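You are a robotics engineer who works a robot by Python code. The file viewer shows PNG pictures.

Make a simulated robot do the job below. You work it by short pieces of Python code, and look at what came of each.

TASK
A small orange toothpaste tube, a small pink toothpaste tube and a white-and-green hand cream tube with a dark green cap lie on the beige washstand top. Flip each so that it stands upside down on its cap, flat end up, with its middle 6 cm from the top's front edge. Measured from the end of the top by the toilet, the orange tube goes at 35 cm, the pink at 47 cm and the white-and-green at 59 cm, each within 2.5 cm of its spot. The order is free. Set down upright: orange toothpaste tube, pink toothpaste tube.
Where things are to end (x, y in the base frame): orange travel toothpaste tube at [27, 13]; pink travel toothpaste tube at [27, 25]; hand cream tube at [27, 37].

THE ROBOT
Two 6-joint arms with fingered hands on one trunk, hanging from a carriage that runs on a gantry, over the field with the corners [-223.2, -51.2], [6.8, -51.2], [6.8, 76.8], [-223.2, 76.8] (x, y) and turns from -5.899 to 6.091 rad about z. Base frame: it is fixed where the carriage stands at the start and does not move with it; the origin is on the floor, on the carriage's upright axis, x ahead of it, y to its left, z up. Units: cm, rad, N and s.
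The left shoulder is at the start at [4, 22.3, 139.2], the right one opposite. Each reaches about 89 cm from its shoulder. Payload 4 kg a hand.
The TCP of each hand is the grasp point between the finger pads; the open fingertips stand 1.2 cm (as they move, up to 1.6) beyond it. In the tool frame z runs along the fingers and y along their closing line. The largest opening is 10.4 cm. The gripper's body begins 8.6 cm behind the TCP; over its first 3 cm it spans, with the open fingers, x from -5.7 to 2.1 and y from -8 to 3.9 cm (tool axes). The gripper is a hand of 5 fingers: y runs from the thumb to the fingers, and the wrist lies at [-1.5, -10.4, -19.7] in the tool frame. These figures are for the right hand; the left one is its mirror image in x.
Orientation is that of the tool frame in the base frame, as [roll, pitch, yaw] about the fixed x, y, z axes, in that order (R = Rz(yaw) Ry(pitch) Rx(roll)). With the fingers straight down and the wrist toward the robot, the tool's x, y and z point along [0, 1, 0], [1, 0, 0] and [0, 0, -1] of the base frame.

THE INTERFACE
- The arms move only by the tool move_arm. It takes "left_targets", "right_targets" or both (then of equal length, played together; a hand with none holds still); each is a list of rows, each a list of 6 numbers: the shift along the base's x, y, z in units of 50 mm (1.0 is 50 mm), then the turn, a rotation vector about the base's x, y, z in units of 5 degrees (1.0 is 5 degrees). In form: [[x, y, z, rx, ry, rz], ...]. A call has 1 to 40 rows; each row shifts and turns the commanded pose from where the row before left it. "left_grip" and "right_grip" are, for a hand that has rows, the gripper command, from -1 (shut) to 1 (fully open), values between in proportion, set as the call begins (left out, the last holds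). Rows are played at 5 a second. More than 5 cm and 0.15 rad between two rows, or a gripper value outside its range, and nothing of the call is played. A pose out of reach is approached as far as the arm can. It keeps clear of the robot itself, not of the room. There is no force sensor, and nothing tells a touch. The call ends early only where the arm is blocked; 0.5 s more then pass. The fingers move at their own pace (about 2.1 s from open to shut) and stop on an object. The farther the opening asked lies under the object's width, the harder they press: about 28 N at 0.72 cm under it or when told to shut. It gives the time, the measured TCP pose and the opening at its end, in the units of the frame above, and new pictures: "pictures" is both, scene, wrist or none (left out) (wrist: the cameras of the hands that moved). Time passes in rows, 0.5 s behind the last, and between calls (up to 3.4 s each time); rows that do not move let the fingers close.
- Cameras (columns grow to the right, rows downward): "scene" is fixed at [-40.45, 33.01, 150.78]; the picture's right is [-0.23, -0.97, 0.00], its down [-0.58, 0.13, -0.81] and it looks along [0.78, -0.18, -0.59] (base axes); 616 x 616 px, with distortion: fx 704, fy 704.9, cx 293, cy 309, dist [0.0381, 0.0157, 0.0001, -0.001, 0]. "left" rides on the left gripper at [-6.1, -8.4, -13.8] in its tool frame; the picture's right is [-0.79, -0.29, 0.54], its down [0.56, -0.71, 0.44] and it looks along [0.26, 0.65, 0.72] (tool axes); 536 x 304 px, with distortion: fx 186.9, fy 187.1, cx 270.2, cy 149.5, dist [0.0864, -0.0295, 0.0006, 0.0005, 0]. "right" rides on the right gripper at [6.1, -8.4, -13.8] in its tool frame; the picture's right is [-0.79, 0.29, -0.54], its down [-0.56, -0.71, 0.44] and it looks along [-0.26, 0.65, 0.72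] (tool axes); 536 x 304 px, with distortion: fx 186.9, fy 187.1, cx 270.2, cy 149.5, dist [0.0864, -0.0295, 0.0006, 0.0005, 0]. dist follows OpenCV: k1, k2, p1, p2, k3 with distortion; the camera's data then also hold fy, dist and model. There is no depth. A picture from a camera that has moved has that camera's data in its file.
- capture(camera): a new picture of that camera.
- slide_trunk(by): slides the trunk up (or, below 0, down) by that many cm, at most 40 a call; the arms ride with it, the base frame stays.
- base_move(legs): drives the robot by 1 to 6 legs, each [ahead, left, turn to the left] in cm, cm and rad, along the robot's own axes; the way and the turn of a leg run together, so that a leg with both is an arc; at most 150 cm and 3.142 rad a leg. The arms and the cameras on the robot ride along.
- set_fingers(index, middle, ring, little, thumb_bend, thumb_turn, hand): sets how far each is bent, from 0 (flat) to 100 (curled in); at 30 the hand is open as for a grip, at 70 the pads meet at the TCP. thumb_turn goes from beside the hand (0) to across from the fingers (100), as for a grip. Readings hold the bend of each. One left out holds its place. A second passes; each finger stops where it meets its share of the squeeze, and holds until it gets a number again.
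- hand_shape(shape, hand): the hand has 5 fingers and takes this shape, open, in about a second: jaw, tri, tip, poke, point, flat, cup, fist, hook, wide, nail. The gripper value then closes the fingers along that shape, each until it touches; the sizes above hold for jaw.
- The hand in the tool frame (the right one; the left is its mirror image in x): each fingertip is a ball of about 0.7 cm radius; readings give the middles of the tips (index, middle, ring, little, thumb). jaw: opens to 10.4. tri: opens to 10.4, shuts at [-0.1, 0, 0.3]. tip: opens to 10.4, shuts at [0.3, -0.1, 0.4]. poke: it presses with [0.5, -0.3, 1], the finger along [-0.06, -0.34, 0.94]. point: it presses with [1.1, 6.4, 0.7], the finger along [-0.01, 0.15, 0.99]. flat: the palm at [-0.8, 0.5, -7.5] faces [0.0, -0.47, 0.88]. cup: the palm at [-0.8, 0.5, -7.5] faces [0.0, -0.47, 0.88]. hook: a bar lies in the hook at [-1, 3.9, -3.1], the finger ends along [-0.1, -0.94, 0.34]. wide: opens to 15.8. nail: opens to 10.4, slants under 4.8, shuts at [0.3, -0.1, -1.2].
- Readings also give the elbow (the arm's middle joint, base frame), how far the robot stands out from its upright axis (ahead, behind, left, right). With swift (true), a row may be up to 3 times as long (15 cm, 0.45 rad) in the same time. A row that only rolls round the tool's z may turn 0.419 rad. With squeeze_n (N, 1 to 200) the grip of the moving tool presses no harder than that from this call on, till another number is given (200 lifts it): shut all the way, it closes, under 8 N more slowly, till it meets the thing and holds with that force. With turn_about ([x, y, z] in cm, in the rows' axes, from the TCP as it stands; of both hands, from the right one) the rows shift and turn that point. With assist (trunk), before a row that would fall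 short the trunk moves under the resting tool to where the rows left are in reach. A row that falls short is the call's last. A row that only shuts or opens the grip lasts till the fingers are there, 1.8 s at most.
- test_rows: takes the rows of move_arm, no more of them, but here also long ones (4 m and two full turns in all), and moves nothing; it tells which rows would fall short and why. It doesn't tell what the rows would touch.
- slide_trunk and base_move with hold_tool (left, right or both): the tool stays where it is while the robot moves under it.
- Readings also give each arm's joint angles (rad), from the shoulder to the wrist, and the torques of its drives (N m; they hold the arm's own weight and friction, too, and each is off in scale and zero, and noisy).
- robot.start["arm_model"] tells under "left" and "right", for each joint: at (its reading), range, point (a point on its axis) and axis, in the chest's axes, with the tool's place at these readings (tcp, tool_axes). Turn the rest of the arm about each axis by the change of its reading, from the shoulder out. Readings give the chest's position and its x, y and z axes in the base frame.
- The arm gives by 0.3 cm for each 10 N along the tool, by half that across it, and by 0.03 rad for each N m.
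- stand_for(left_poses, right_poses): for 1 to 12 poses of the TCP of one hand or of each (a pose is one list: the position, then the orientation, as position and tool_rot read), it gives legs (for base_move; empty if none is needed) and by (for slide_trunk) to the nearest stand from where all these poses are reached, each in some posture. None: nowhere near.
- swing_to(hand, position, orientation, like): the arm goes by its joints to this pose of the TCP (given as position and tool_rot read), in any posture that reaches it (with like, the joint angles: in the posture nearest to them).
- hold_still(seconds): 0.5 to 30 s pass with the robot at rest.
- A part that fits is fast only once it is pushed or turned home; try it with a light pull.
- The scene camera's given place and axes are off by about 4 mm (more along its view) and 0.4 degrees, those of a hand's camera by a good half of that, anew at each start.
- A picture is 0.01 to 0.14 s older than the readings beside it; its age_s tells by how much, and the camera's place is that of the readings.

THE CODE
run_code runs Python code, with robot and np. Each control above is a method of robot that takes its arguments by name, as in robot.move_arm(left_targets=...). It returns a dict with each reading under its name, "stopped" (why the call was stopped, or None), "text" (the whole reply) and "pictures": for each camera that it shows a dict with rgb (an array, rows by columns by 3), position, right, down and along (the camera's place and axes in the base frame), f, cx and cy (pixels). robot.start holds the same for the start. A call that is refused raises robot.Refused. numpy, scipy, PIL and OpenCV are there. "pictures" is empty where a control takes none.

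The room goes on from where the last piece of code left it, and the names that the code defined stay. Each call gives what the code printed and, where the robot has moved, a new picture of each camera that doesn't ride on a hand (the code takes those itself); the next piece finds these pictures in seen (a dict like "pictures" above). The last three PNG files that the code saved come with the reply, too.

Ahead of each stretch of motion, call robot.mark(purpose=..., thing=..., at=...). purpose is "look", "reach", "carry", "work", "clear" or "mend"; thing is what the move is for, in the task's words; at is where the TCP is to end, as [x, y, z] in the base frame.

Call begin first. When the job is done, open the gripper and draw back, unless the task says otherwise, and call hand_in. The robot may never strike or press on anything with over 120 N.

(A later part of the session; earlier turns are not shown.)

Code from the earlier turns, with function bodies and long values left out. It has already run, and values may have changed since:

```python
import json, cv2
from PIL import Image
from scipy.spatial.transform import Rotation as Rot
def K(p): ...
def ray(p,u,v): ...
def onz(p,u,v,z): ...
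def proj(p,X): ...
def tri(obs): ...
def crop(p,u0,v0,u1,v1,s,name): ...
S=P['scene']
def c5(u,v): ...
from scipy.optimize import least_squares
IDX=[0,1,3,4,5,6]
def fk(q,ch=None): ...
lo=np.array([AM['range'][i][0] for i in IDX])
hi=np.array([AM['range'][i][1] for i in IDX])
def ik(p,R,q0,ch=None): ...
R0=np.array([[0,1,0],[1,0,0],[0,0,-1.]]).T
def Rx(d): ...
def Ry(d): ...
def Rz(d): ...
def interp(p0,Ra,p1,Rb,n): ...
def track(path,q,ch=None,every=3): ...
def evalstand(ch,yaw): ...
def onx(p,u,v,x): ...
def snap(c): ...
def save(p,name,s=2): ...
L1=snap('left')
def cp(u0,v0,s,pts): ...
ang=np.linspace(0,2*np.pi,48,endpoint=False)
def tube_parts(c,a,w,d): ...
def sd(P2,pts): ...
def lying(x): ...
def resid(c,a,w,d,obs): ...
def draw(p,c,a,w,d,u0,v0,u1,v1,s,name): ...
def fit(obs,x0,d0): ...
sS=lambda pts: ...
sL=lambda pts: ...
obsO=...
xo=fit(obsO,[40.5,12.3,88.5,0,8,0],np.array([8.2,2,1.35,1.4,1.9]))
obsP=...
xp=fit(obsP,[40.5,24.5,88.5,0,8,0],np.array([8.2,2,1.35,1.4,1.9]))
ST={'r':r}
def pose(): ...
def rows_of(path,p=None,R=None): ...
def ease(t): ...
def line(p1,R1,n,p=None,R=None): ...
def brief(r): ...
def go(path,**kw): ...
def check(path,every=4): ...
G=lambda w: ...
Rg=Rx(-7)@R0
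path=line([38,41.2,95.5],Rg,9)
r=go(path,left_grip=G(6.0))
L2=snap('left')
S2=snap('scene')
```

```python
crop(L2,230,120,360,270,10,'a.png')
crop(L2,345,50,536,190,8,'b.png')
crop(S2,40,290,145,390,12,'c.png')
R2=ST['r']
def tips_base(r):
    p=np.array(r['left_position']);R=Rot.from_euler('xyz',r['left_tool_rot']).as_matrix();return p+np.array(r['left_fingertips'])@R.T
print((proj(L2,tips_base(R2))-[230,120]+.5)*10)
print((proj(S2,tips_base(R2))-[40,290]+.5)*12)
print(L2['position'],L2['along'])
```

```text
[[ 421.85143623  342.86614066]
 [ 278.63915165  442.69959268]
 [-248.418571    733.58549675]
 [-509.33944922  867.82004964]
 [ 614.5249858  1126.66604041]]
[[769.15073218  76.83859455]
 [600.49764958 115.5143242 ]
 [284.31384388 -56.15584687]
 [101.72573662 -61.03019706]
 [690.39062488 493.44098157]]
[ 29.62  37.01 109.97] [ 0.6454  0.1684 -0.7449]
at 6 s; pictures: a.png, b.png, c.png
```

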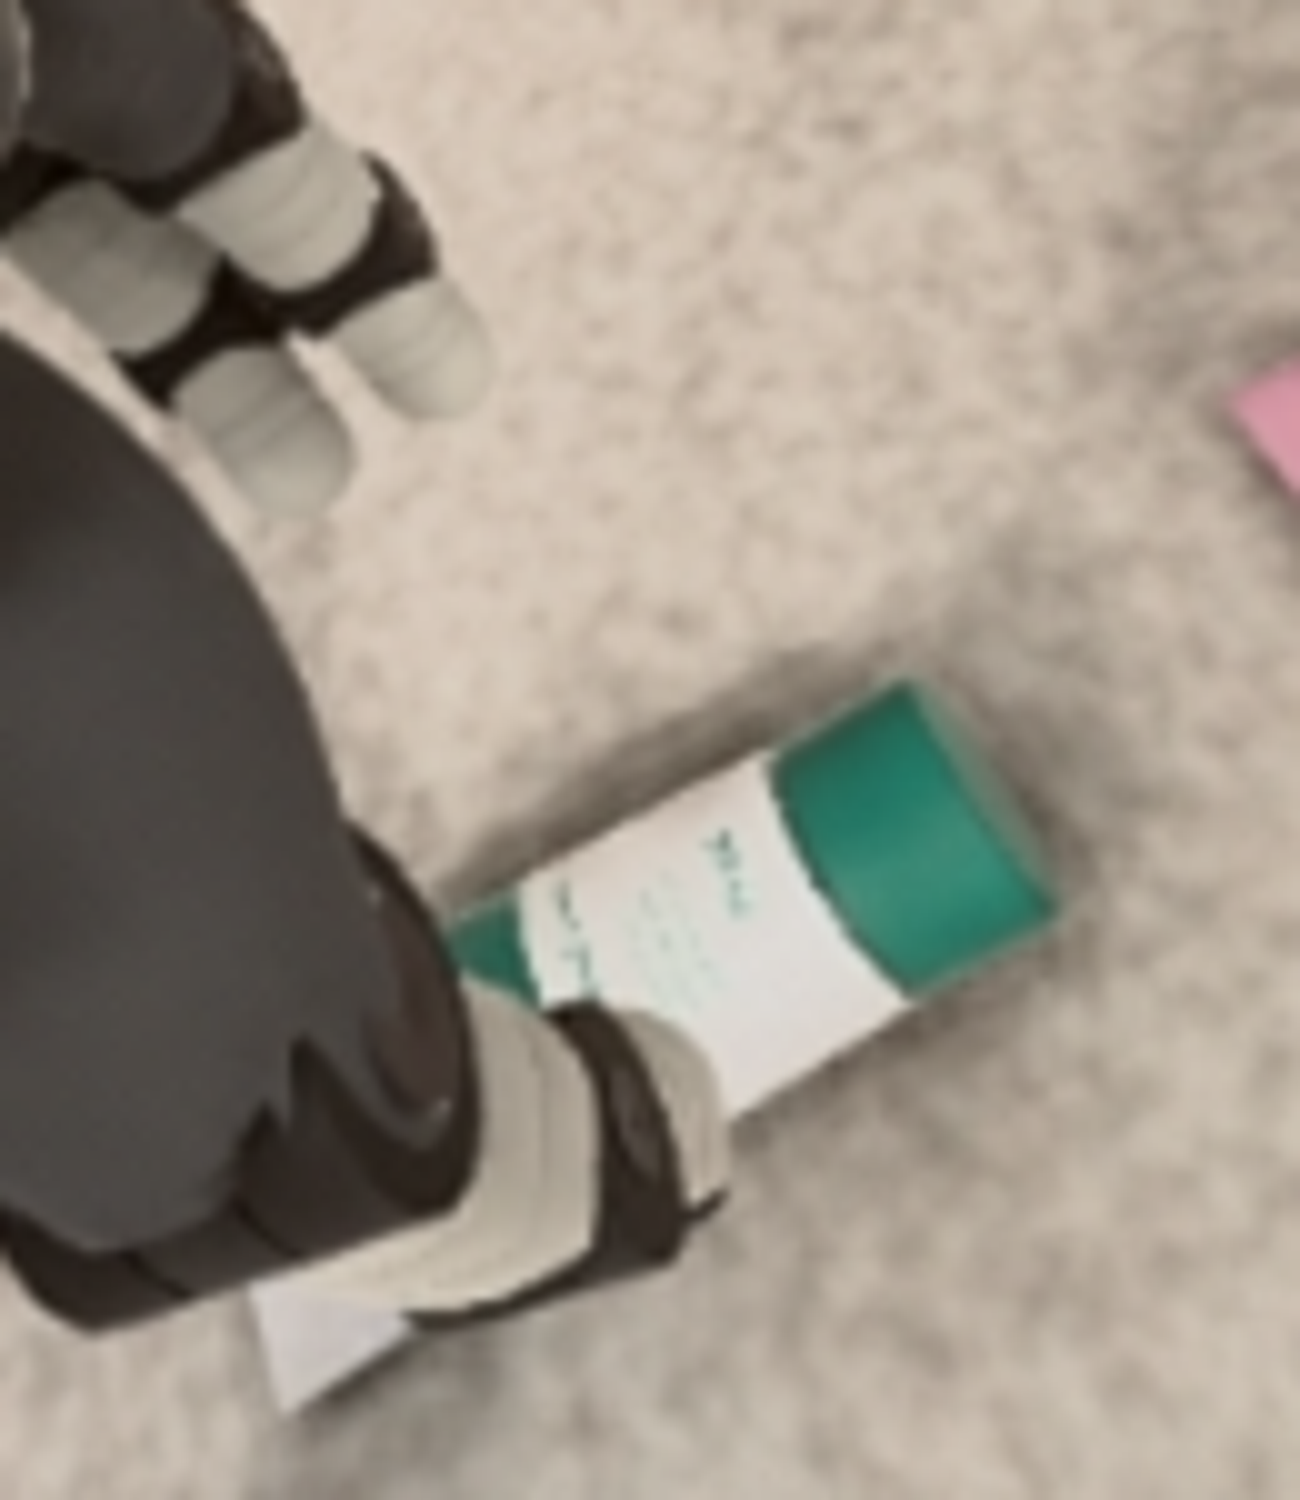

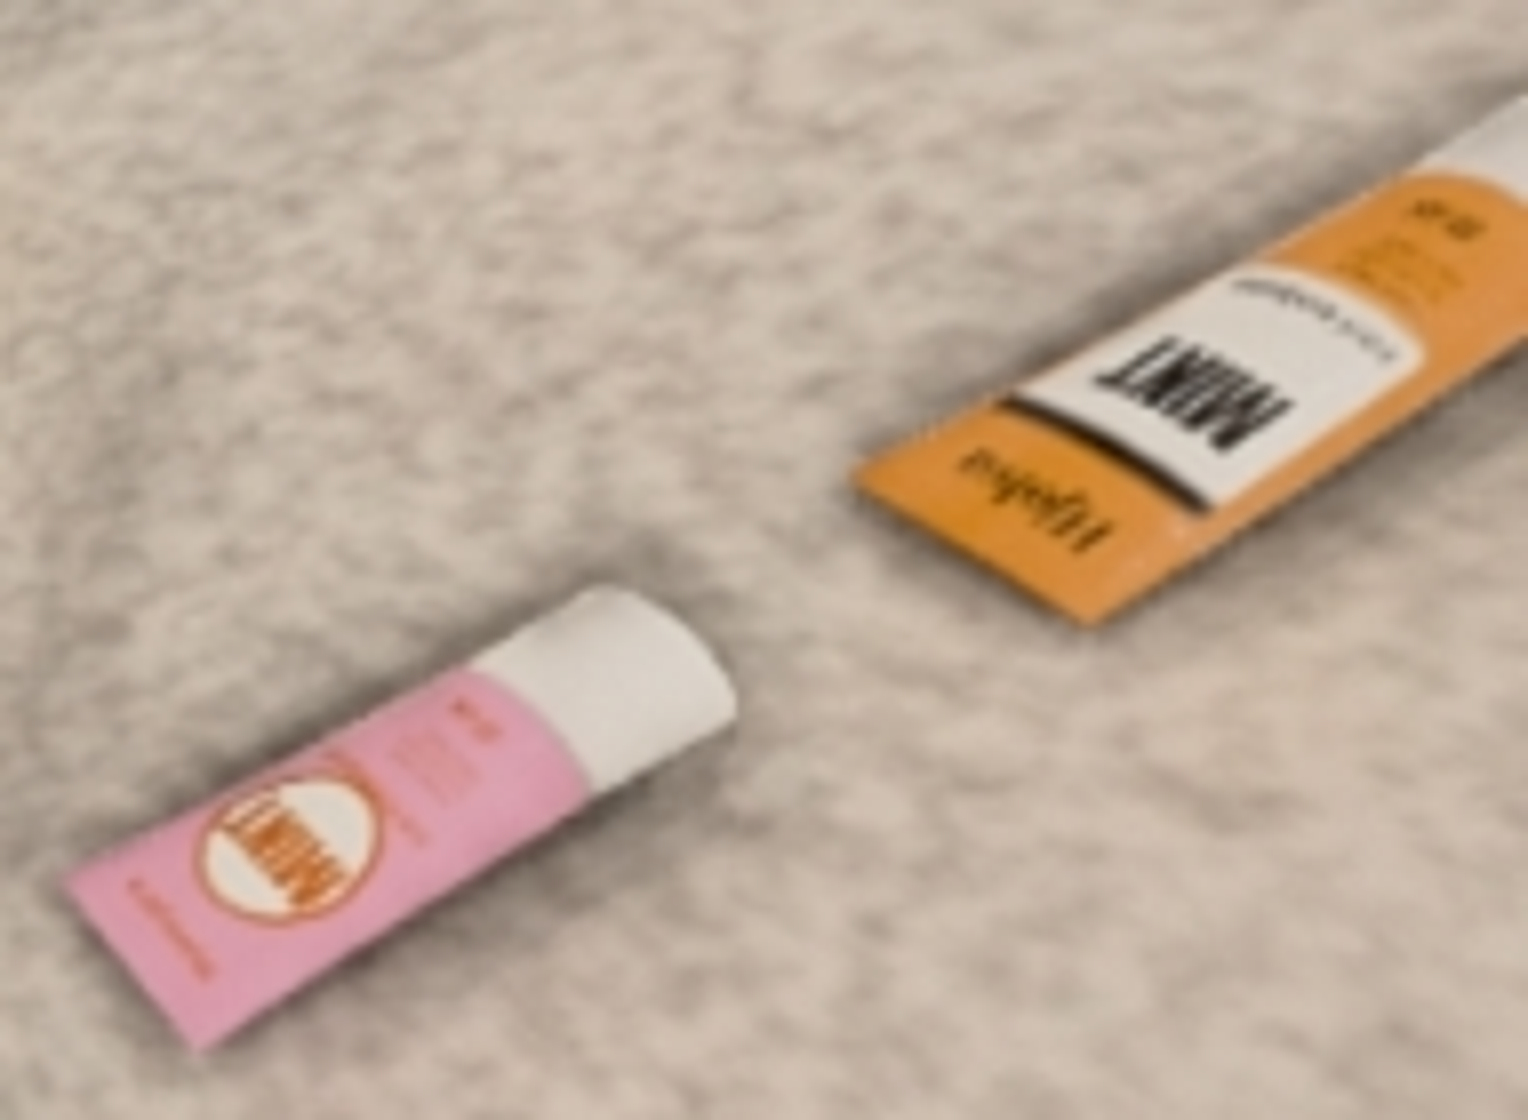

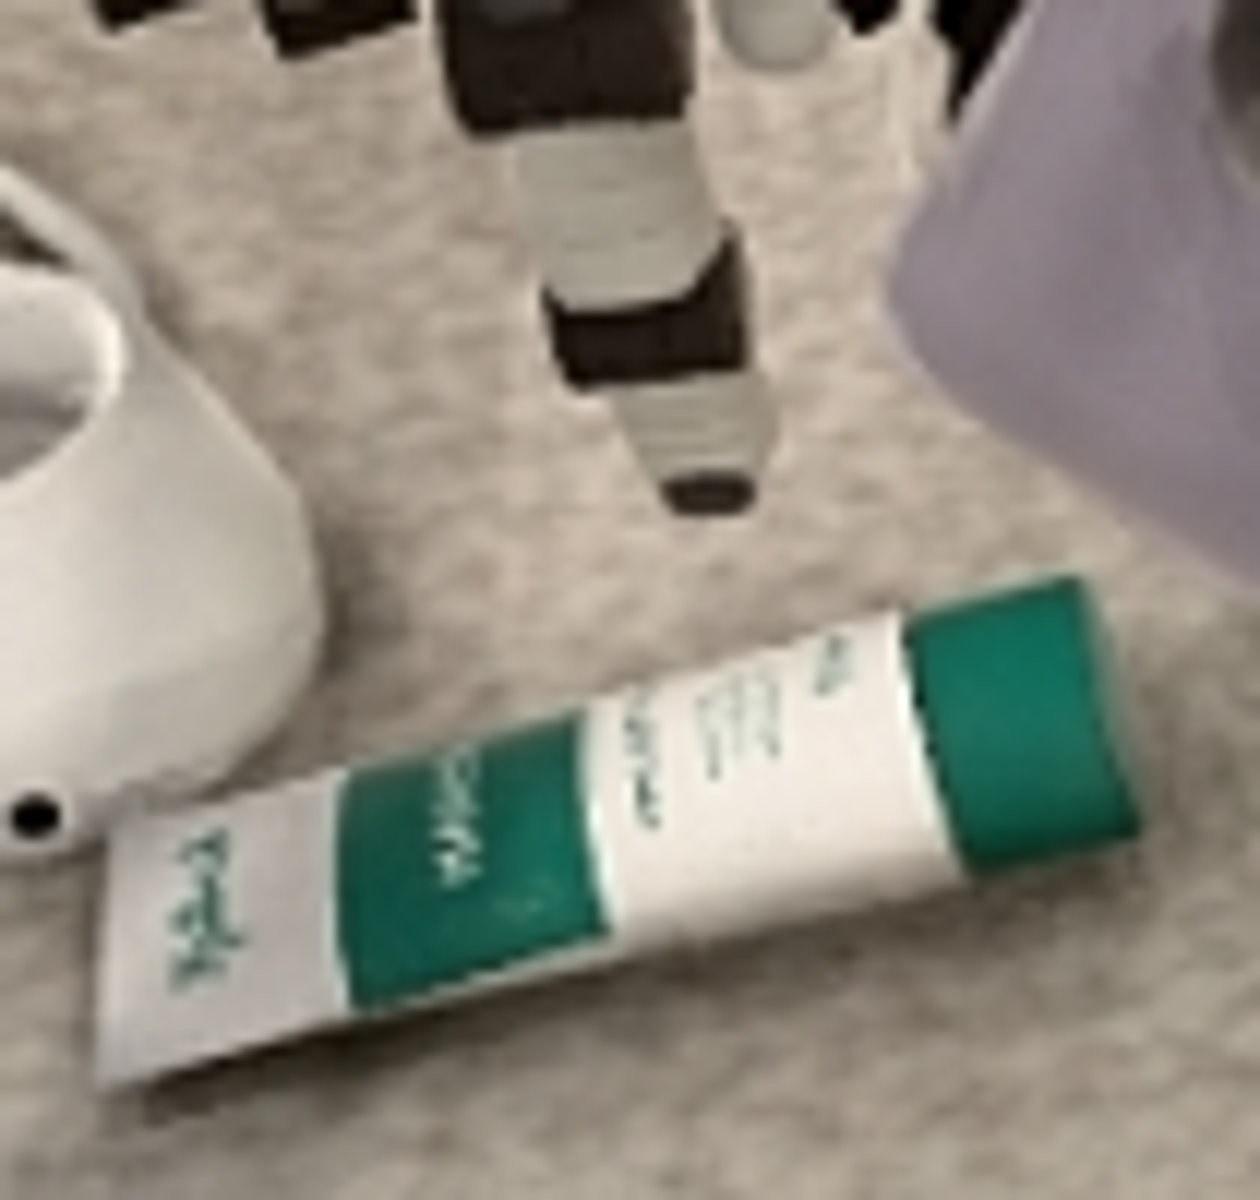

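```python
def adj(p,e):
    B=np.array([p['right'],p['down'],p['along']]).T
    B2=B@Rot.from_rotvec(np.radians(e[3:])).as_matrix()
    q=dict(p);q['position']=np.array(p['position'])+B@e[:3];q['right'],q['down'],q['along']=B2.T;return q
a2=lambda pts:cp(230,120,10,pts); b2=lambda pts:cp(345,50,8,pts); sG=lambda pts:cp(40,325,14,pts); c2=lambda pts:cp(40,290,12,pts)
obsO2=obsO+[(L2,'t+',b2([(848,478)])),(L2,'t-',b2([(1090,630)])),(L2,'body',b2([(1100,338),(1390,180),(1500,358),(1280,500)])),(L2,'sh',b2([(1440,172),(1500,187)])),(L2,'cap',b2([(1500,110)]))]
obsP2=obsP+[(L2,'t+',b2([(60,882)])),(L2,'t-',b2([(197,1055)])),(L2,'body',b2([(260,772),(440,678),(570,815),(380,937)])),(L2,'sh',b2([(490,672),(545,712),(585,770)])),(L2,'cap',b2([(500,644),(580,592),(620,586),(690,630),(735,690),(720,728),(620,783)]))]
obsG=[(S,'t+',sG([(127,455)])),(S,'t-',sG([(110,780)])),(S,'body',sG([(400,402),(680,332),(1030,225),(1100,548),(720,625),(420,700)])),(S,'cap',sG([(1100,220),(1240,180),(1295,270),(1328,420),(1300,495),(1170,532)])),(S,'sh',sG([(1060,280),(1085,390),(1115,490)])),
 (L2,'t-',a2([(285,1415)])),(L2,'body',a2([(470,910),(600,838),(750,755),(890,1017),(750,1107),(390,1347)])),(L2,'cap',a2([(800,738),(890,685),(945,705),(1005,785),(1055,875),(1035,928),(940,982)])),(L2,'sh',a2([(780,810),(818,890),(875,965)])),(L2,'end',a2([(935,750),(985,840)]))]
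TB=tips_base(R2)
pts_obs=[(L2,TB[0],a2([(432,355)])[0]),(L2,TB[1],a2([(290,455)])[0]),(S2,TB[0],c2([(777,15)])[0]),(S2,TB[4],c2([(702,450)])[0])]
def isS(p): return p['f']>500
D0=[np.array([7.8,1.9,1.2,1.2,1.7])]*2+[np.array([11,2,1.55,1.6,2.3])]
def fj(x):
    eS,eL=x[:6],x[6:12];zt=x[12];cache={}
    def A(p):
        if id(p) not in cache: cache[id(p)]=adj(p,eS if isS(p) else eL)
        return cache[id(p)]
    out=[eS[:3]/[.3,.3,.5],eS[3:]/.3,eL[:3]/.17,eL[3:]/.17]
    for k,ob in enumerate([obsO2,obsP2,obsG]):
        y=x[13+11*k:24+11*k];c,a,w=lying(y)
        out.append(resid(c,a,w,y[6:],[(A(p),kk,pp) for p,kk,pp in ob])/.5);out.append((y[6:]-D0[k])*.1)
        T=tube_parts(c,a,w,y[6:]);out.append([(T['sh'][:,2].min()-zt)/.08,(T['tail'][:,2].min()-zt)/.3])
    for p,X,uv in pts_obs: out.append((proj(A(p),X)[0]-uv)/.8)
    return np.concatenate([np.ravel(o) for o in out])
x0=np.r_[np.zeros(12),87.1,xo,xp,[38,37.7,89,0,8,0],D0[2]]
st=np.r_[[.02]*12,.02,([.02]*3+[.2]*3+[.02]*5)*3]
s=least_squares(fj,x0,jac=lambda x:np.array([(fj(x+e)-fj(x-e))/(2*e.sum()) for e in np.diag(st)]).T,loss='soft_l1',max_nfev=25)
X=s.x;print('eS',X[:6].round(2),'eL',X[6:12].round(2),'zt',X[12].round(2),'rms',np.sqrt(np.mean(s.fun**2)).round(2), 'sd zt',np.sqrt(np.linalg.inv(s.jac.T@s.jac)[12,12]))
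for k in range(3):
    y=X[13+11*k:24+11*k];T=tube_parts(*lying(y),y[6:]);print(y[:6].round(2),y[6:].round(2),T['tail'].round(2).tolist())
eS,eL=X[:6],X[6:12];xo,xp,xg=X[13:24],X[24:35],X[35:46]
draw(adj(L2,eL),*lying(xg),xg[6:],230,150,360,270,9,'a.png');draw(adj(S,eS),*lying(xg),xg[6:],40,325,145,390,12,'b.png')
print('corner',onz(adj(S,eS),588.8,371,X[12]),onz(adj(S,eS),0,474,X[12]),'brush',onz(adj(S,eS),14,415,X[12]))
```

```text
eS [-0.28  0.07  1.05 -0.38 -0.06  0.08] eL [-0.12 -0.15 -0.38  0.04  0.02 -0.2 ] zt 86.3 rms 0.55 sd zt 0.18565809639915157
[39.87 12.92 87.83  0.24  9.77 -0.15] [7.92 1.92 1.2  1.22 1.74] [[38.1, 20.72, 86.54], [38.1, 20.7, 86.42], [41.57, 20.74, 86.55], [41.57, 20.72, 86.43]]
[39.84 24.87 87.78  0.43  8.85 -0.62] [7.95 1.86 1.19 1.2  1.73] [[38.06, 32.72, 86.59], [38.06, 32.7, 86.48], [41.51, 32.75, 86.63], [41.51, 32.73, 86.51]]
[37.82 37.84 88.06  0.26  7.2  -0.8 ] [11.36  1.88  1.54  1.57  2.25] [[35.52, 49.1, 86.67], [35.52, 49.09, 86.55], [40.02, 49.13, 86.73], [40.02, 49.11, 86.61]]
corner [ 21.11231008 -21.83047758  86.30349719] [20.70036682 53.65781392 86.30349719] brush [30.16468981 52.92032354 86.30349719]
at 6 s; pictures: a.png, b.png
```

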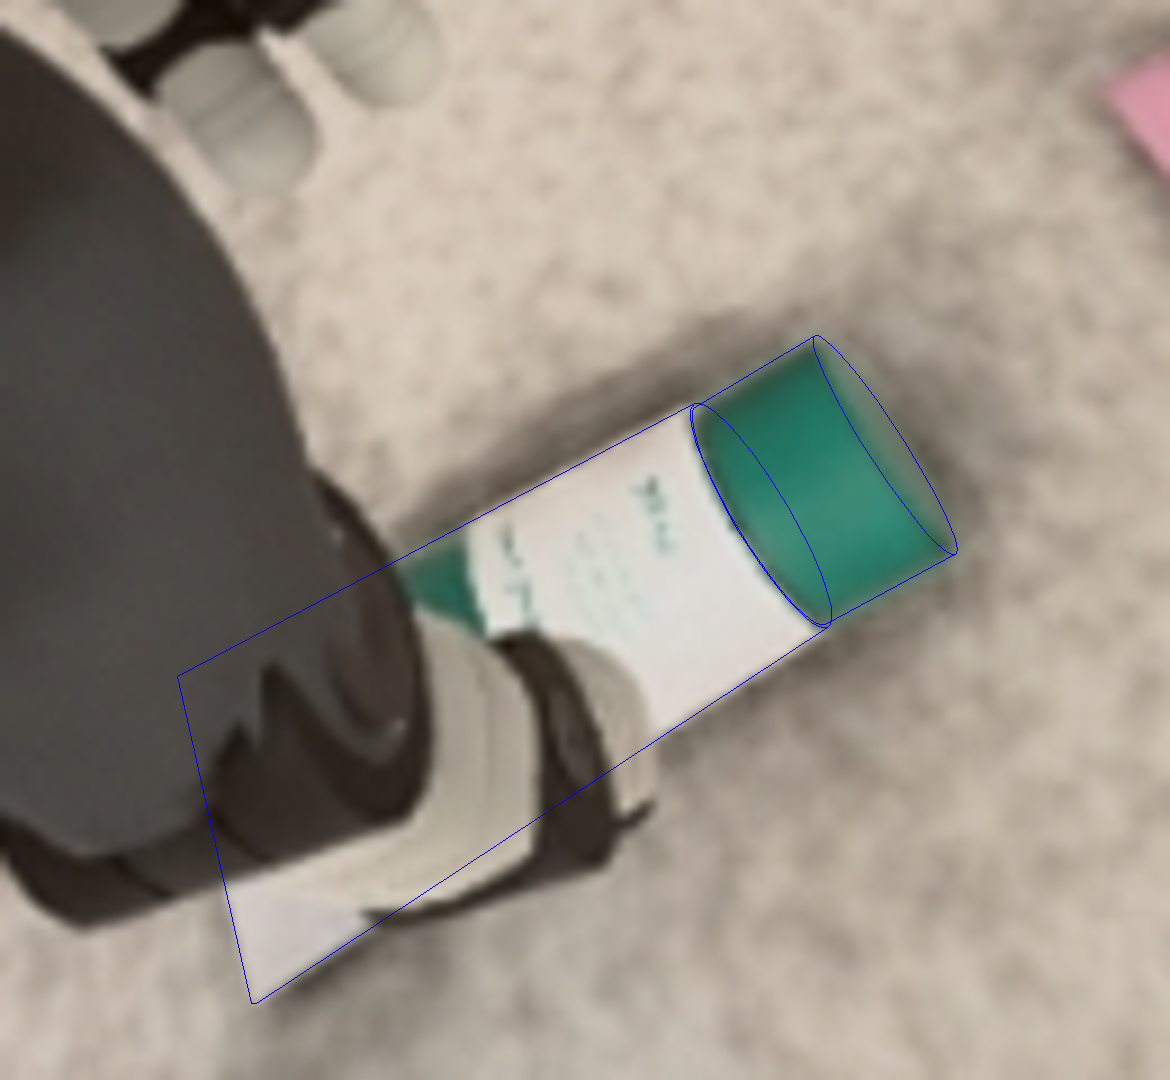

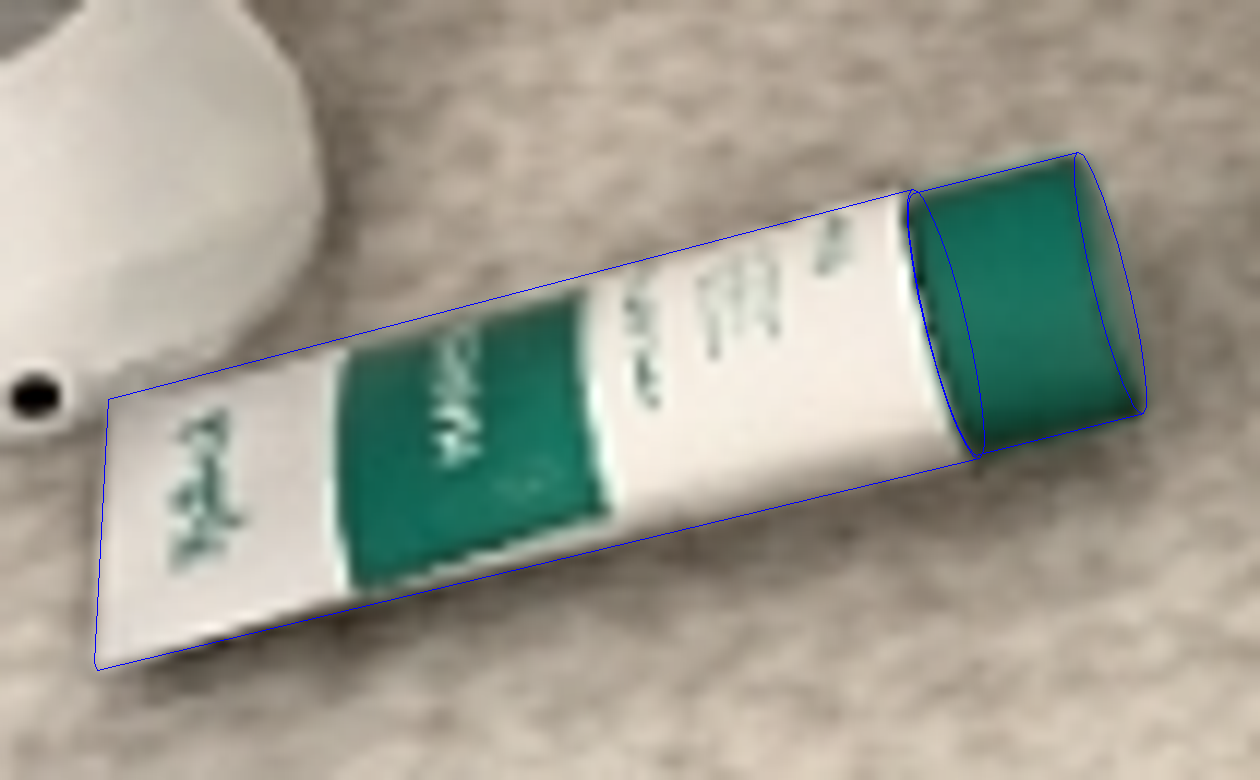

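```python
from scipy.ndimage import gaussian_filter
def ortho(p,z,x0,x1,y0,y1,res=.1):
    xs,ys=np.meshgrid(np.arange(x0,x1,res),np.arange(y0,y1,res),indexing='ij')
    uv=proj(p,np.c_[xs.ravel(),ys.ravel(),np.full(xs.size,z)]).reshape(*xs.shape,2).astype(np.float32)
    return cv2.remap(p['rgb'].mean(2).astype(np.float32),uv[...,0],uv[...,1],cv2.INTER_CUBIC)
def hp(a): a=gaussian_filter(a,1.5)-gaussian_filter(a,8);return (a-a.mean())/a.std()
def sweep(pa,pb,box):
    c=np.array([(z,(hp(ortho(pa,z,*box))*hp(ortho(pb,z,*box))).mean()) for z in np.arange(85,87.6,.05)]);return c[c[:,1].argmax()].round(2)
for box in [(44,54,12,26),(44,50,22,31),(50,58,14,26),(44,50,8,16)]:
    print(box,sweep(adj(L1,eL),adj(L2,eL),box),sweep(L1,L2,box),sweep(adj(S,eS),adj(L2,eL),box),sweep(adj(S,eS),adj(L1,eL),box))
```

```text
(44, 54, 12, 26) [86.3   0.97] [85.9   0.93] [86.3   0.96] [86.3   0.97]
(44, 50, 22, 31) [86.3  0.9] [85.95  0.86] [86.3   0.88] [86.3   0.98]
(50, 58, 14, 26) [86.3   0.95] [85.9   0.89] [86.3   0.95] [86.3   0.95]
(44, 50, 8, 16) [86.25  0.43] [85.85  0.41] [86.35  0.42] [86.35  0.97]
at 6 s; pictures: none, as the robot has not moved
```

```python
SA=adj(S,eS);ZT=86.3
for uv in [(0,336),(7,348),(14,368),(21,395),(29,415)]: print('brush edge',onx(SA,*uv,30.2).round(1))
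print('charger top',tri([(SA,32.5,322),(adj(L1,eL),648/3,870/3)]))
for uv in [(0,190),(0,240),(-8,215),(25,268),(45,285)]: print('hand',uv,onx(SA,*uv,26).round(1),onx(SA,*uv,32).round(1))
crop(S2,0,140,160,440,4,'a.png')
```

```text
brush edge [30.2 51.7 98.7]
brush edge [30.2 51.3 96.9]
brush edge [30.2 51.3 93.8]
brush edge [30.2 51.4 89.4]
brush edge [30.2 51.2 85.9]
charger top (array([44.00890817, 50.6226899 , 90.02410624]), [0.2, 0.2])
hand (0, 190) [ 26.   46.5 118.9] [ 32.   47.7 116. ]
hand (0, 240) [ 26.   47.8 113.5] [ 32.   49.1 110.2]
hand (-8, 215) [ 26.   47.8 116.4] [ 32.   49.2 113.3]
hand (25, 268) [ 26.   46.2 110. ] [ 32.   47.4 106.3]
hand (45, 285) [ 26.   44.7 107.6] [ 32.   45.8 103.8]
at 6 s; pictures: a.png
```

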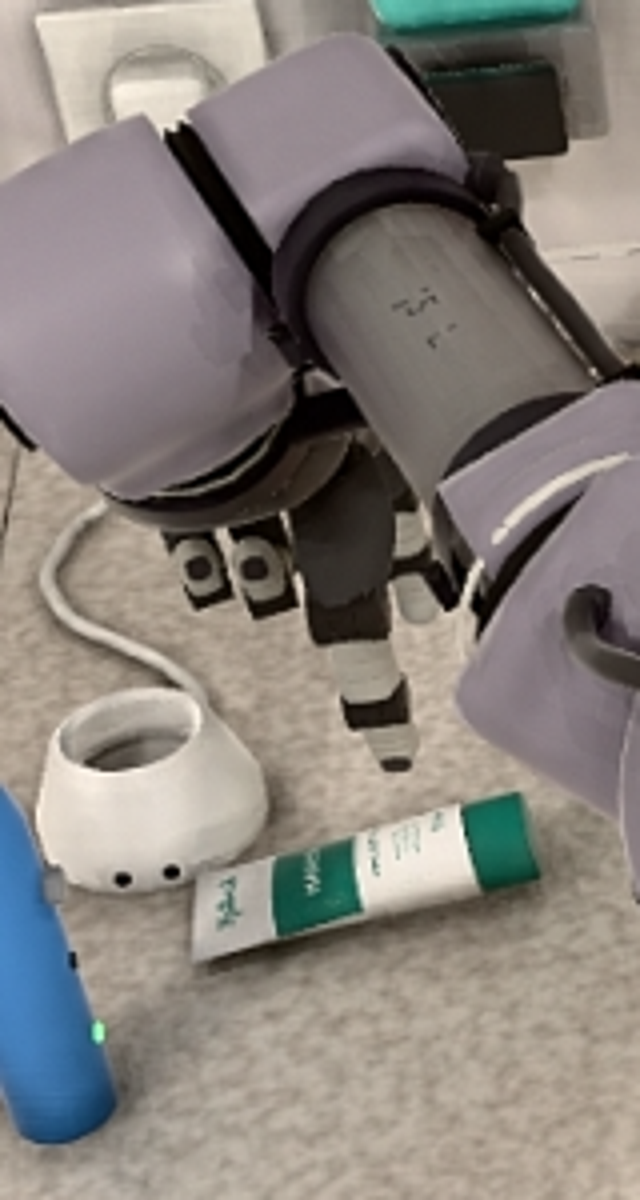

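```python
Rg=Rz(0.3)@Rx(-5.5)@R0
robot.mark(purpose='reach',thing='hand cream tube',at=[37.8,41.6,87.9])
r=go(line([37.8,41.6,87.9],Rg,7))
L3=snap('left');S3=snap('scene');crop(L3,200,80,400,280,6,'a.png');crop(S3,0,240,180,440,6,'b.png')
print(tips_base(r).round(2))
```

```text
t 7.5 stop None pos [37.98, 41.64, 87.67] rot [179.9   5.6  90.3] gap 5.96 
 tips [[-0.92, 3.7, 0.37], [0.98, 3.72, 0.39], [2.53, -0.73, -5.47], [4.16, -1.0, -6.17], [0.01, -3.83, 0.33]] bend [47.0, 47.0, 95.0, 96.0, 48.0, 99.0] 
 q [0.471, 0.681, 0.0, 0.812, 1.042, -0.899, -0.599] tau [14.06, 13.41, -1.05, 5.77, -0.54, 0.68, 0.21] chest [-15.17, -18.74, 139.16]
[[41.69 40.71 87.4 ]
 [41.7  42.6  87.2 ]
 [37.22 44.68 92.87]
 [36.94 46.37 93.41]
 [34.15 41.6  87.33]]
at 8 s; pictures: scene, a.png, b.png
```

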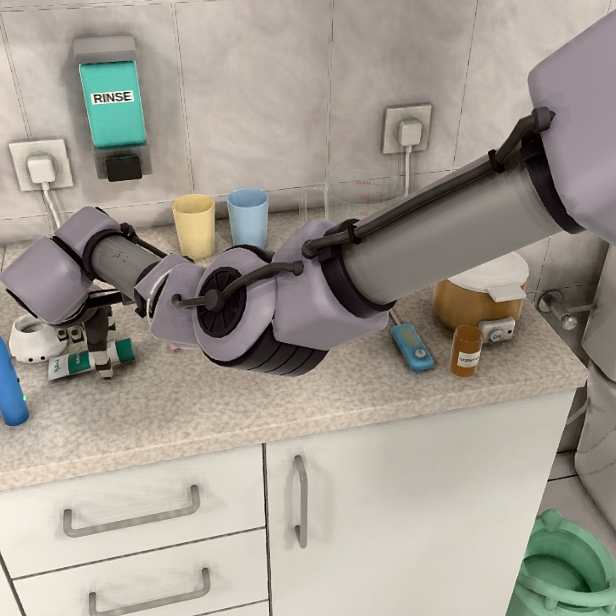

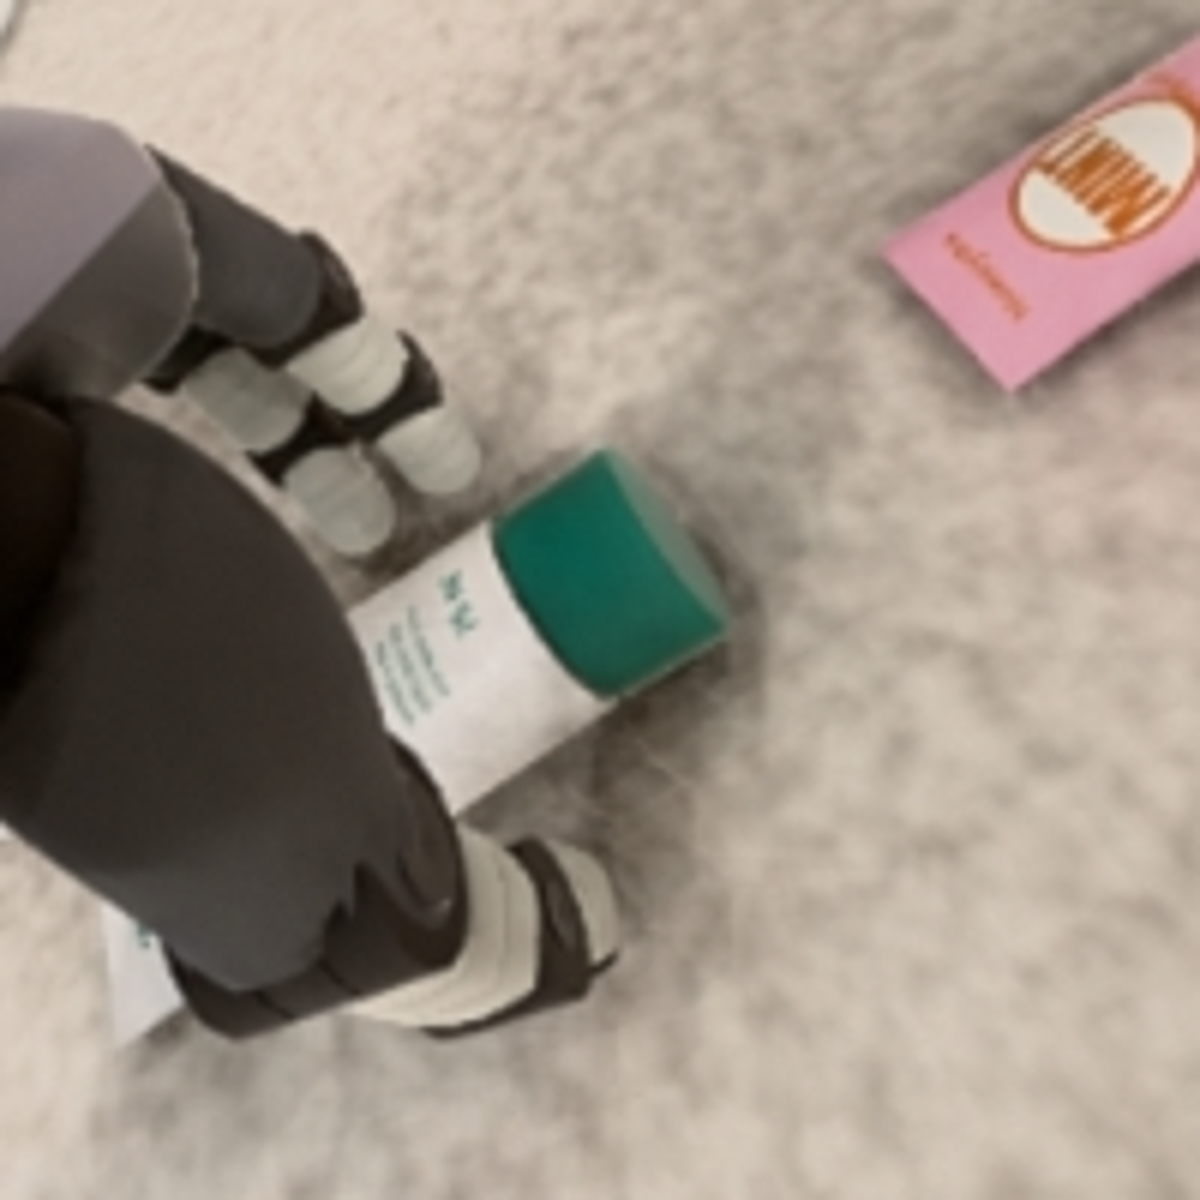

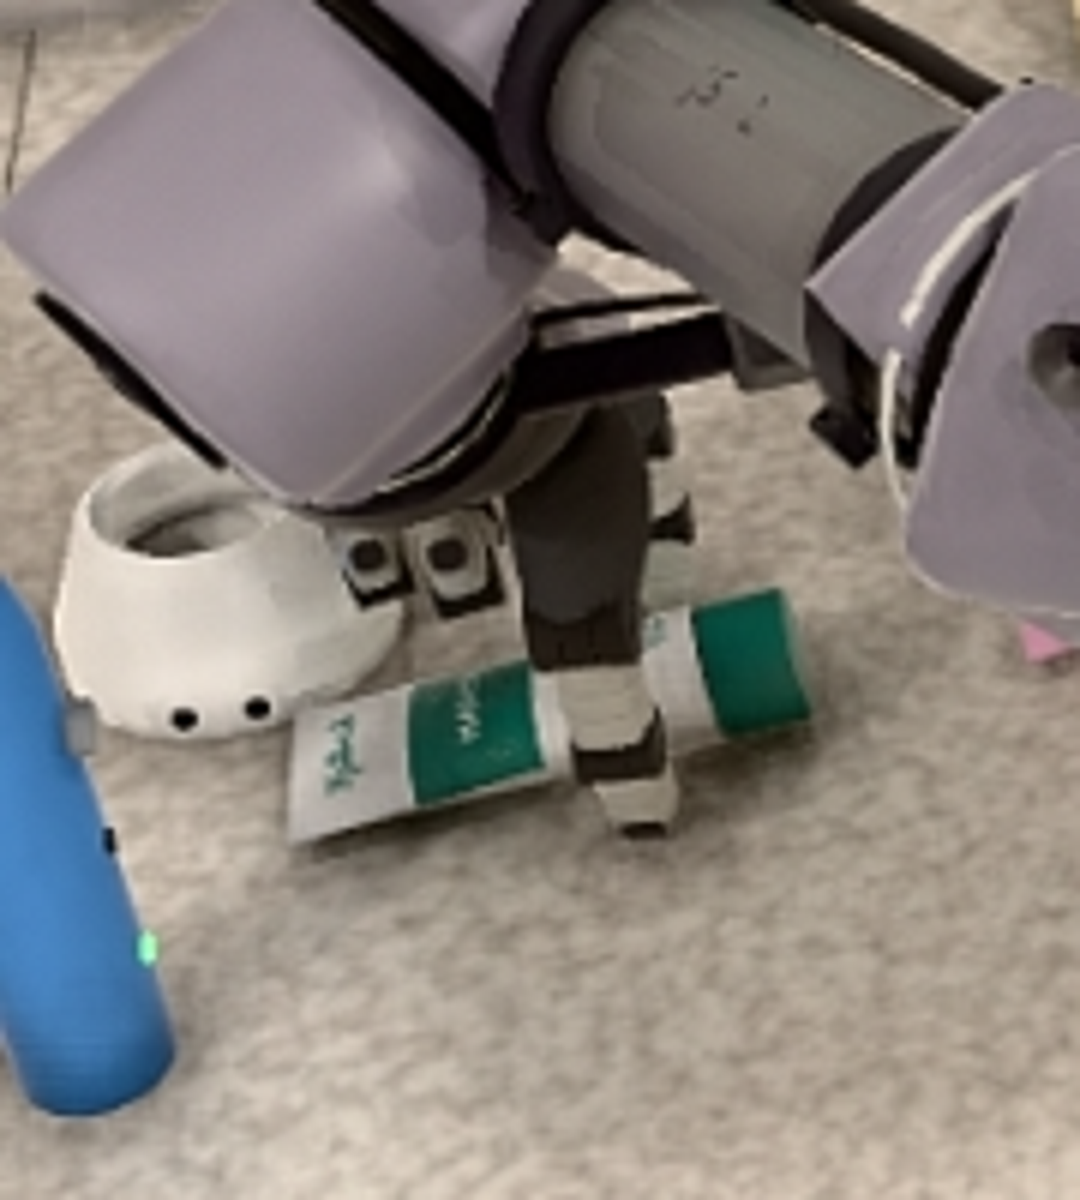

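```python
r=robot.move_arm(left_targets=[[0,0,0,0,0,0]],left_grip=-1,squeeze_n=10);ST['r']=r;brief(r)
L4=snap('left');S4=snap('scene');crop(S4,0,240,180,440,6,'b.png')
draw(adj(L4,eL),*lying(xg),xg[6:],200,80,400,280,6,'a.png')
print(tips_base(r).round(2))
```

```text
t 9.2 stop None pos [37.93, 41.66, 87.66] rot [180.    5.6  90.3] gap 3.04 
 tips [[-0.66, 1.99, 0.42], [0.99, 2.03, 0.41], [2.54, -0.75, -5.78], [4.18, -0.94, -6.43], [-0.03, -2.54, 0.33]] bend [60.0, 59.0, 97.0, 97.0, 57.0, 100.0] 
 q [0.469, 0.682, 0.0, 0.813, 1.04, -0.899, -0.597] tau [14.43, 13.59, -1.03, 5.27, -0.42, 0.79, 0.12] chest [-15.18, -18.74, 139.16]
[[39.92 40.97 87.31]
 [39.96 42.62 87.16]
 [37.16 44.74 93.17]
 [36.96 46.44 93.65]
 [35.39 41.58 87.33]]
at 9 s; pictures: scene, b.png, a.png
```

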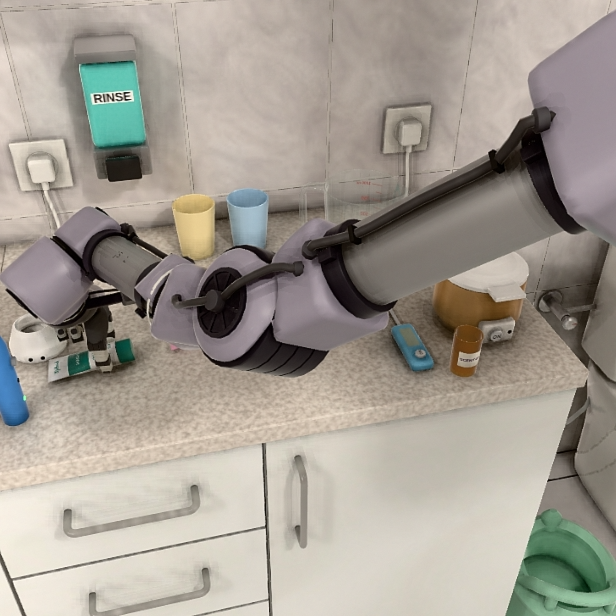

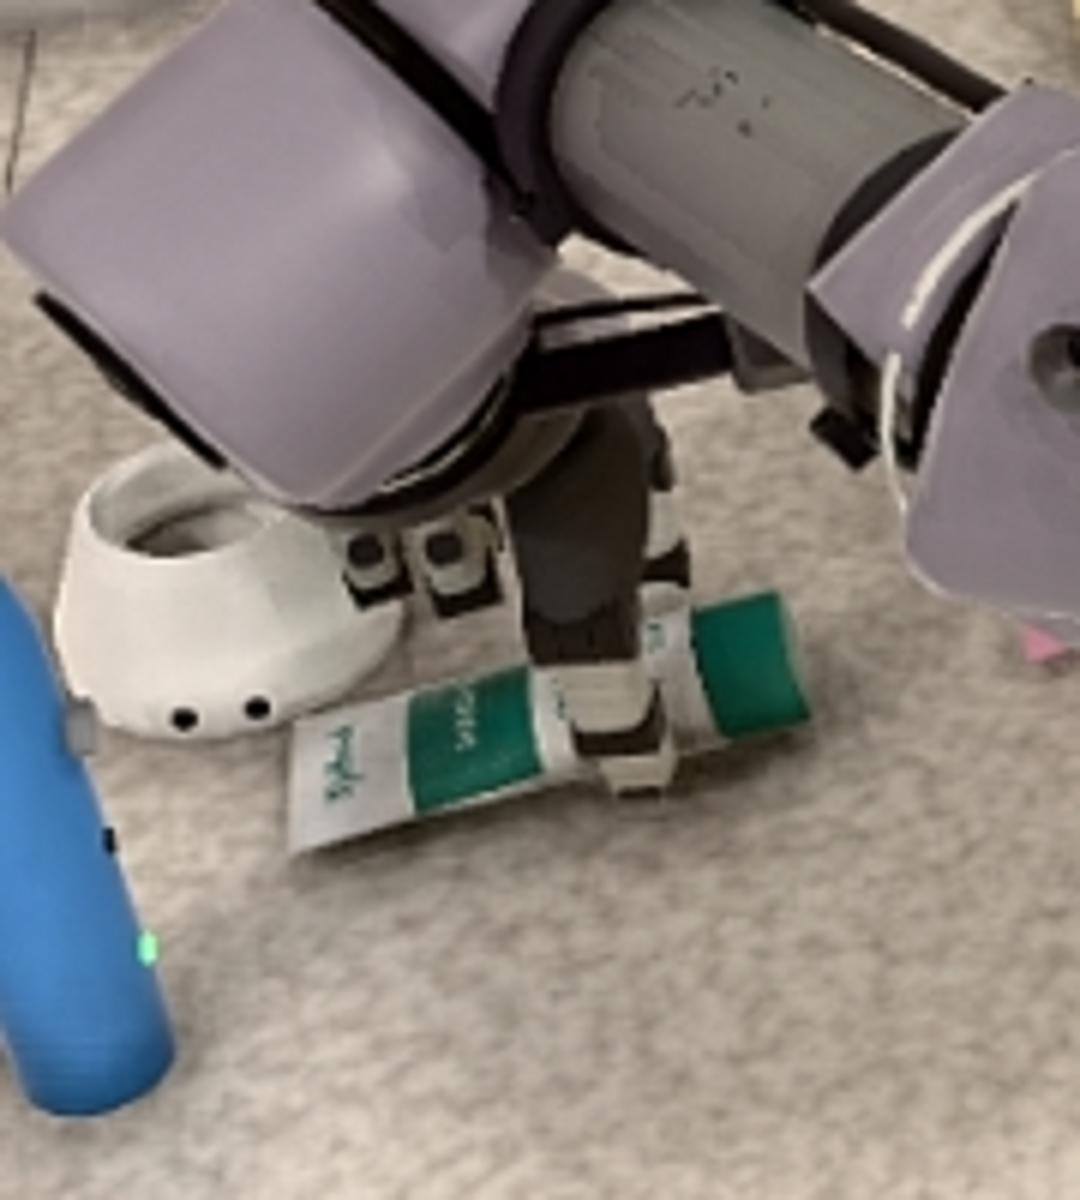

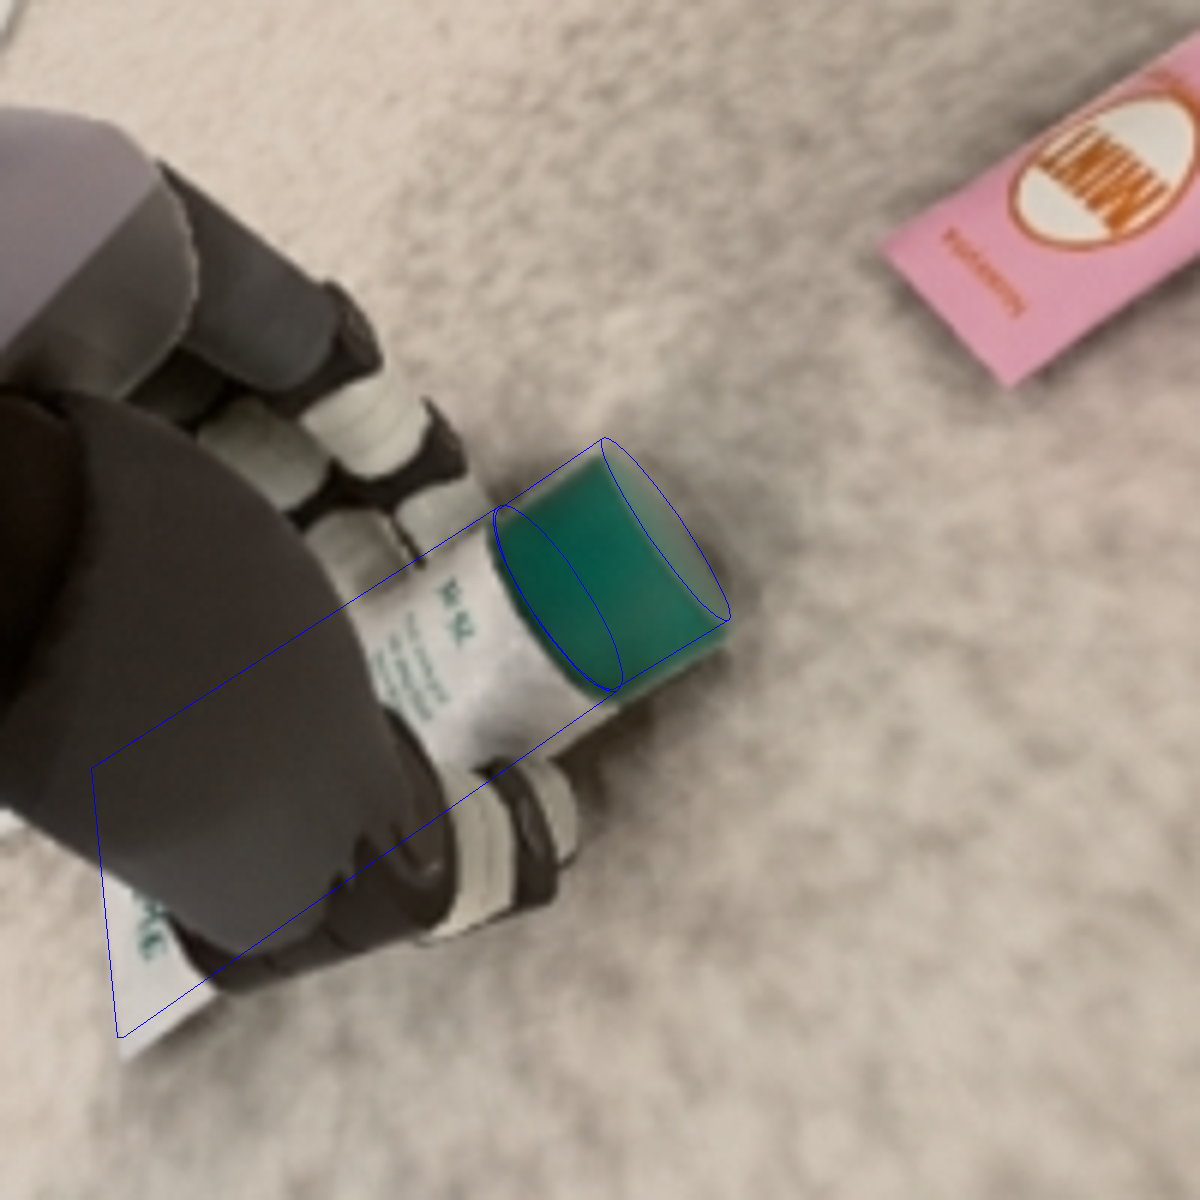

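```python
from scipy.interpolate import PchipInterpolator
def upright(Rnow,a_tool,yaw):
    # orientation with the tube's axis vertical and the closing line at the given yaw
    Rn=Rz(yaw)@Rx(90)@R0
    a=Rn@a_tool;v=np.cross(a,[0,0,1]);return Rot.from_rotvec(v/np.linalg.norm(v)*np.arcsin(np.linalg.norm(v))).as_matrix()@Rn
def spline(keys,R1,n,rk=(0,1),p=None,R=None):
    if p is None:p,R=pose()
    ts=[0]+[k[0] for k in keys];Ps=np.array([p]+[k[1] for k in keys])
    f=PchipInterpolator([-.2]+ts+[1.2],np.r_[Ps[:1],Ps,Ps[-1:]])
    rv=Rot.from_matrix(R1@R.T).as_rotvec()
    def trap(t,a=.2):
        t=min(max(t,0),1);v=1/(1-a)
        return v*t*t/(2*a) if t<a else (1-v*(1-t)**2/(2*a) if t>1-a else v*(t-a/2))
    return [(f(k/n),Rot.from_rotvec(rv*trap((k/n-rk[0])/(rk[1]-rk[0]))).as_matrix()@R) for k in range(1,n+1)]
HP=[([-6.1,-8.4,-13.8],3.0),([1.5,-10.4,-19.7],6.5),([1.5,-7,-15.3],4.8),([1.5,-4.5,-11.5],4),([-.9,2.5,-8],1.5),([-1.2,4.5,-4],1.1),([4.5,2,-8],1.5),([4.3,2,-3.8],1.1),([-.3,-4.6,-5],1.6),([-.3,-4,-8],2)]
STAND={'brush':([30.2,52.9],1.8,112)}
def clear(path,tube=None,gap=3.):
    r=ST['r'];q=np.array(r['left_joint angles']);ch=np.array(r['chest position']);res={};Q=[q]
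    for k,(p,R) in enumerate(path):
        q,e=ik(p,R,q,ch);pts=fk(q,ch)[2];Q.append(q)
        B=[('h%d'%i,p+R@np.array(x),rr) for i,(x,rr) in enumerate(HP)]+[('arm',pts[3]+(pts[5]-pts[3])*t,7) for t in(0,.3,.6,.9)]
        B+=[('tip',p+R@np.array(x),.75) for x in([-.9,gap/2+.7,.4],[1,gap/2+.7,.4],[0,-gap/2-.8,.3])]
        if tube is not None: B+=[('tube',p+R@(tube[0]+tube[1]*s_),tube[3]) for s_ in np.linspace(tube[3],tube[2],5)]
        for n,x,rr in B:
            d={'top':np.hypot(max(21-x[0],0),max(x[2]-ZT,0))-rr}
            for m,(c,rad,zz) in STAND.items(): d[m]=np.hypot(max(np.linalg.norm(x[:2]-c)-rad,0),max(x[2]-zz,0))-rr
            for m,v in d.items():
                key=m+('/'+n if m=='top' and n in('tip','tube','h0','h1','arm') else '')
                if key not in res or v<res[key][0]: res[key]=(round(float(v),1),n,k)
        if e>.1: print('ik',k,e)
    Q=np.array(Q)[:,IDX];rw=np.array(rows_of(path))
    print(res,'\nmargin',np.min(np.minimum(Q-lo,hi-Q)).round(2),'maxdq',np.abs(np.diff(Q,axis=0)).max(0).round(2),'maxrow cm',(np.linalg.norm(rw[:,:3],axis=1).max()*5).round(1),'rad',np.radians(np.linalg.norm(rw[:,3:],axis=1).max()*5).round(3),'qend',Q[-1].round(2))
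    print(robot.test_rows(left_targets=rows_of(path))['text'].split('\n')[0])
p,R=pose();c,a,w=lying(xg);c=c+[-.22,0,0]
ct,at,wt=R.T@(c-p),R.T@a,R.T@w;print(ct,at)
Rp=upright(R,at,-20);pp=np.array([27,37,ZT])-Rp@ct;print(pp,np.degrees(Rot.from_matrix(Rp).as_euler('xyz')))
path=spline([(.2,p+[-.4,-.5,4.5]),(.55,[31.5,38.5,96]),(.85,pp+[0.3,0,4]),(1,pp+[0,0,2])],Rp,21,rk=(.1,.95))
clear(path+[(pp,Rp)],(ct,at,11.3,1.6))
```

```text
[-3.84219574 -0.34569527 -0.03106976] [9.99589090e-01 6.59326347e-04 2.86568749e-02]
[27.29542922 36.80834761 90.14173523] [   1.31800671  -88.35742251 -111.31800671]
{'top/h0': (3.1, 'h0', 18), 'brush': (0.1, 'h1', 0), 'top/h1': (4.8, 'h1', 21), 'top': (1.2, 'h4', 21), 'top/arm': (7.4, 'arm', 21), 'top/tip': (0.6, 'tip', 0), 'top/tube': (-0.7, 'tube', 0)} 
margin 0.78 maxdq [0.09 0.04 0.12 0.28 0.05 0.18] maxrow cm 2.0 rad 0.121 qend [-0.22  0.47  1.11 -2.05 -0.71  1.14]
every row is in reach
at 9 s; pictures: scene
```

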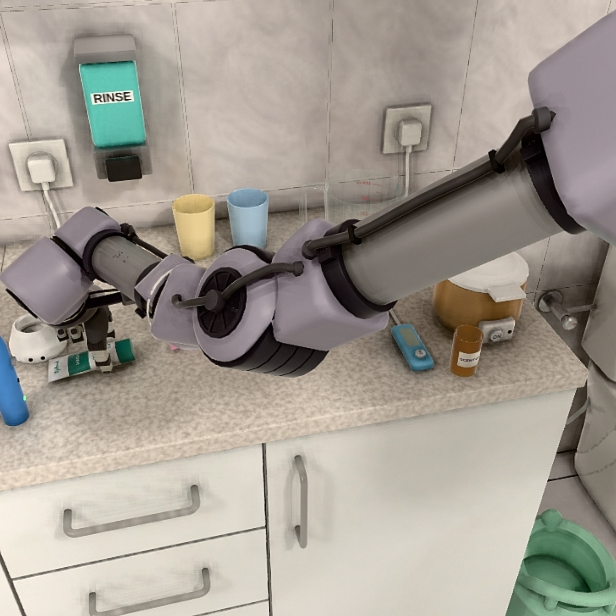

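```python
robot.mark(purpose='carry',thing='hand cream tube',at=[float(v) for v in pp.round(1)])
r=go(path)
L5=snap('left');S5=snap('scene')
p,R=pose()
save(L5,'l.png',3)
draw(adj(L5,eL),p+R@ct,R@at,R@wt,xg[6:],200,80,400,280,6,'a.png')
draw(adj(S5,eS),p+R@ct,R@at,R@wt,xg[6:],70,300,230,460,7,'b.png')
```

```text
t 14.5 stop None pos [27.24, 36.8, 92.23] rot [  -6.8  -88.6 -103.4] gap 2.85 
 tips [[-0.71, 1.9, 0.38], [1.0, 1.97, 0.26], [2.69, -0.44, -6.64], [4.25, -0.7, -6.98], [-0.13, -2.51, 0.36]] bend [61.0, 60.0, 100.0, 100.0, 57.0, 100.0] 
 q [-0.265, 0.497, 0.0, 1.21, -1.955, -0.691, 1.056] tau [4.94, 10.16, -1.33, 5.57, 0.24, -0.82, 0.14] chest [-15.18, -18.73, 139.16]
at 14 s; pictures: scene, l.png, a.png, b.png
```

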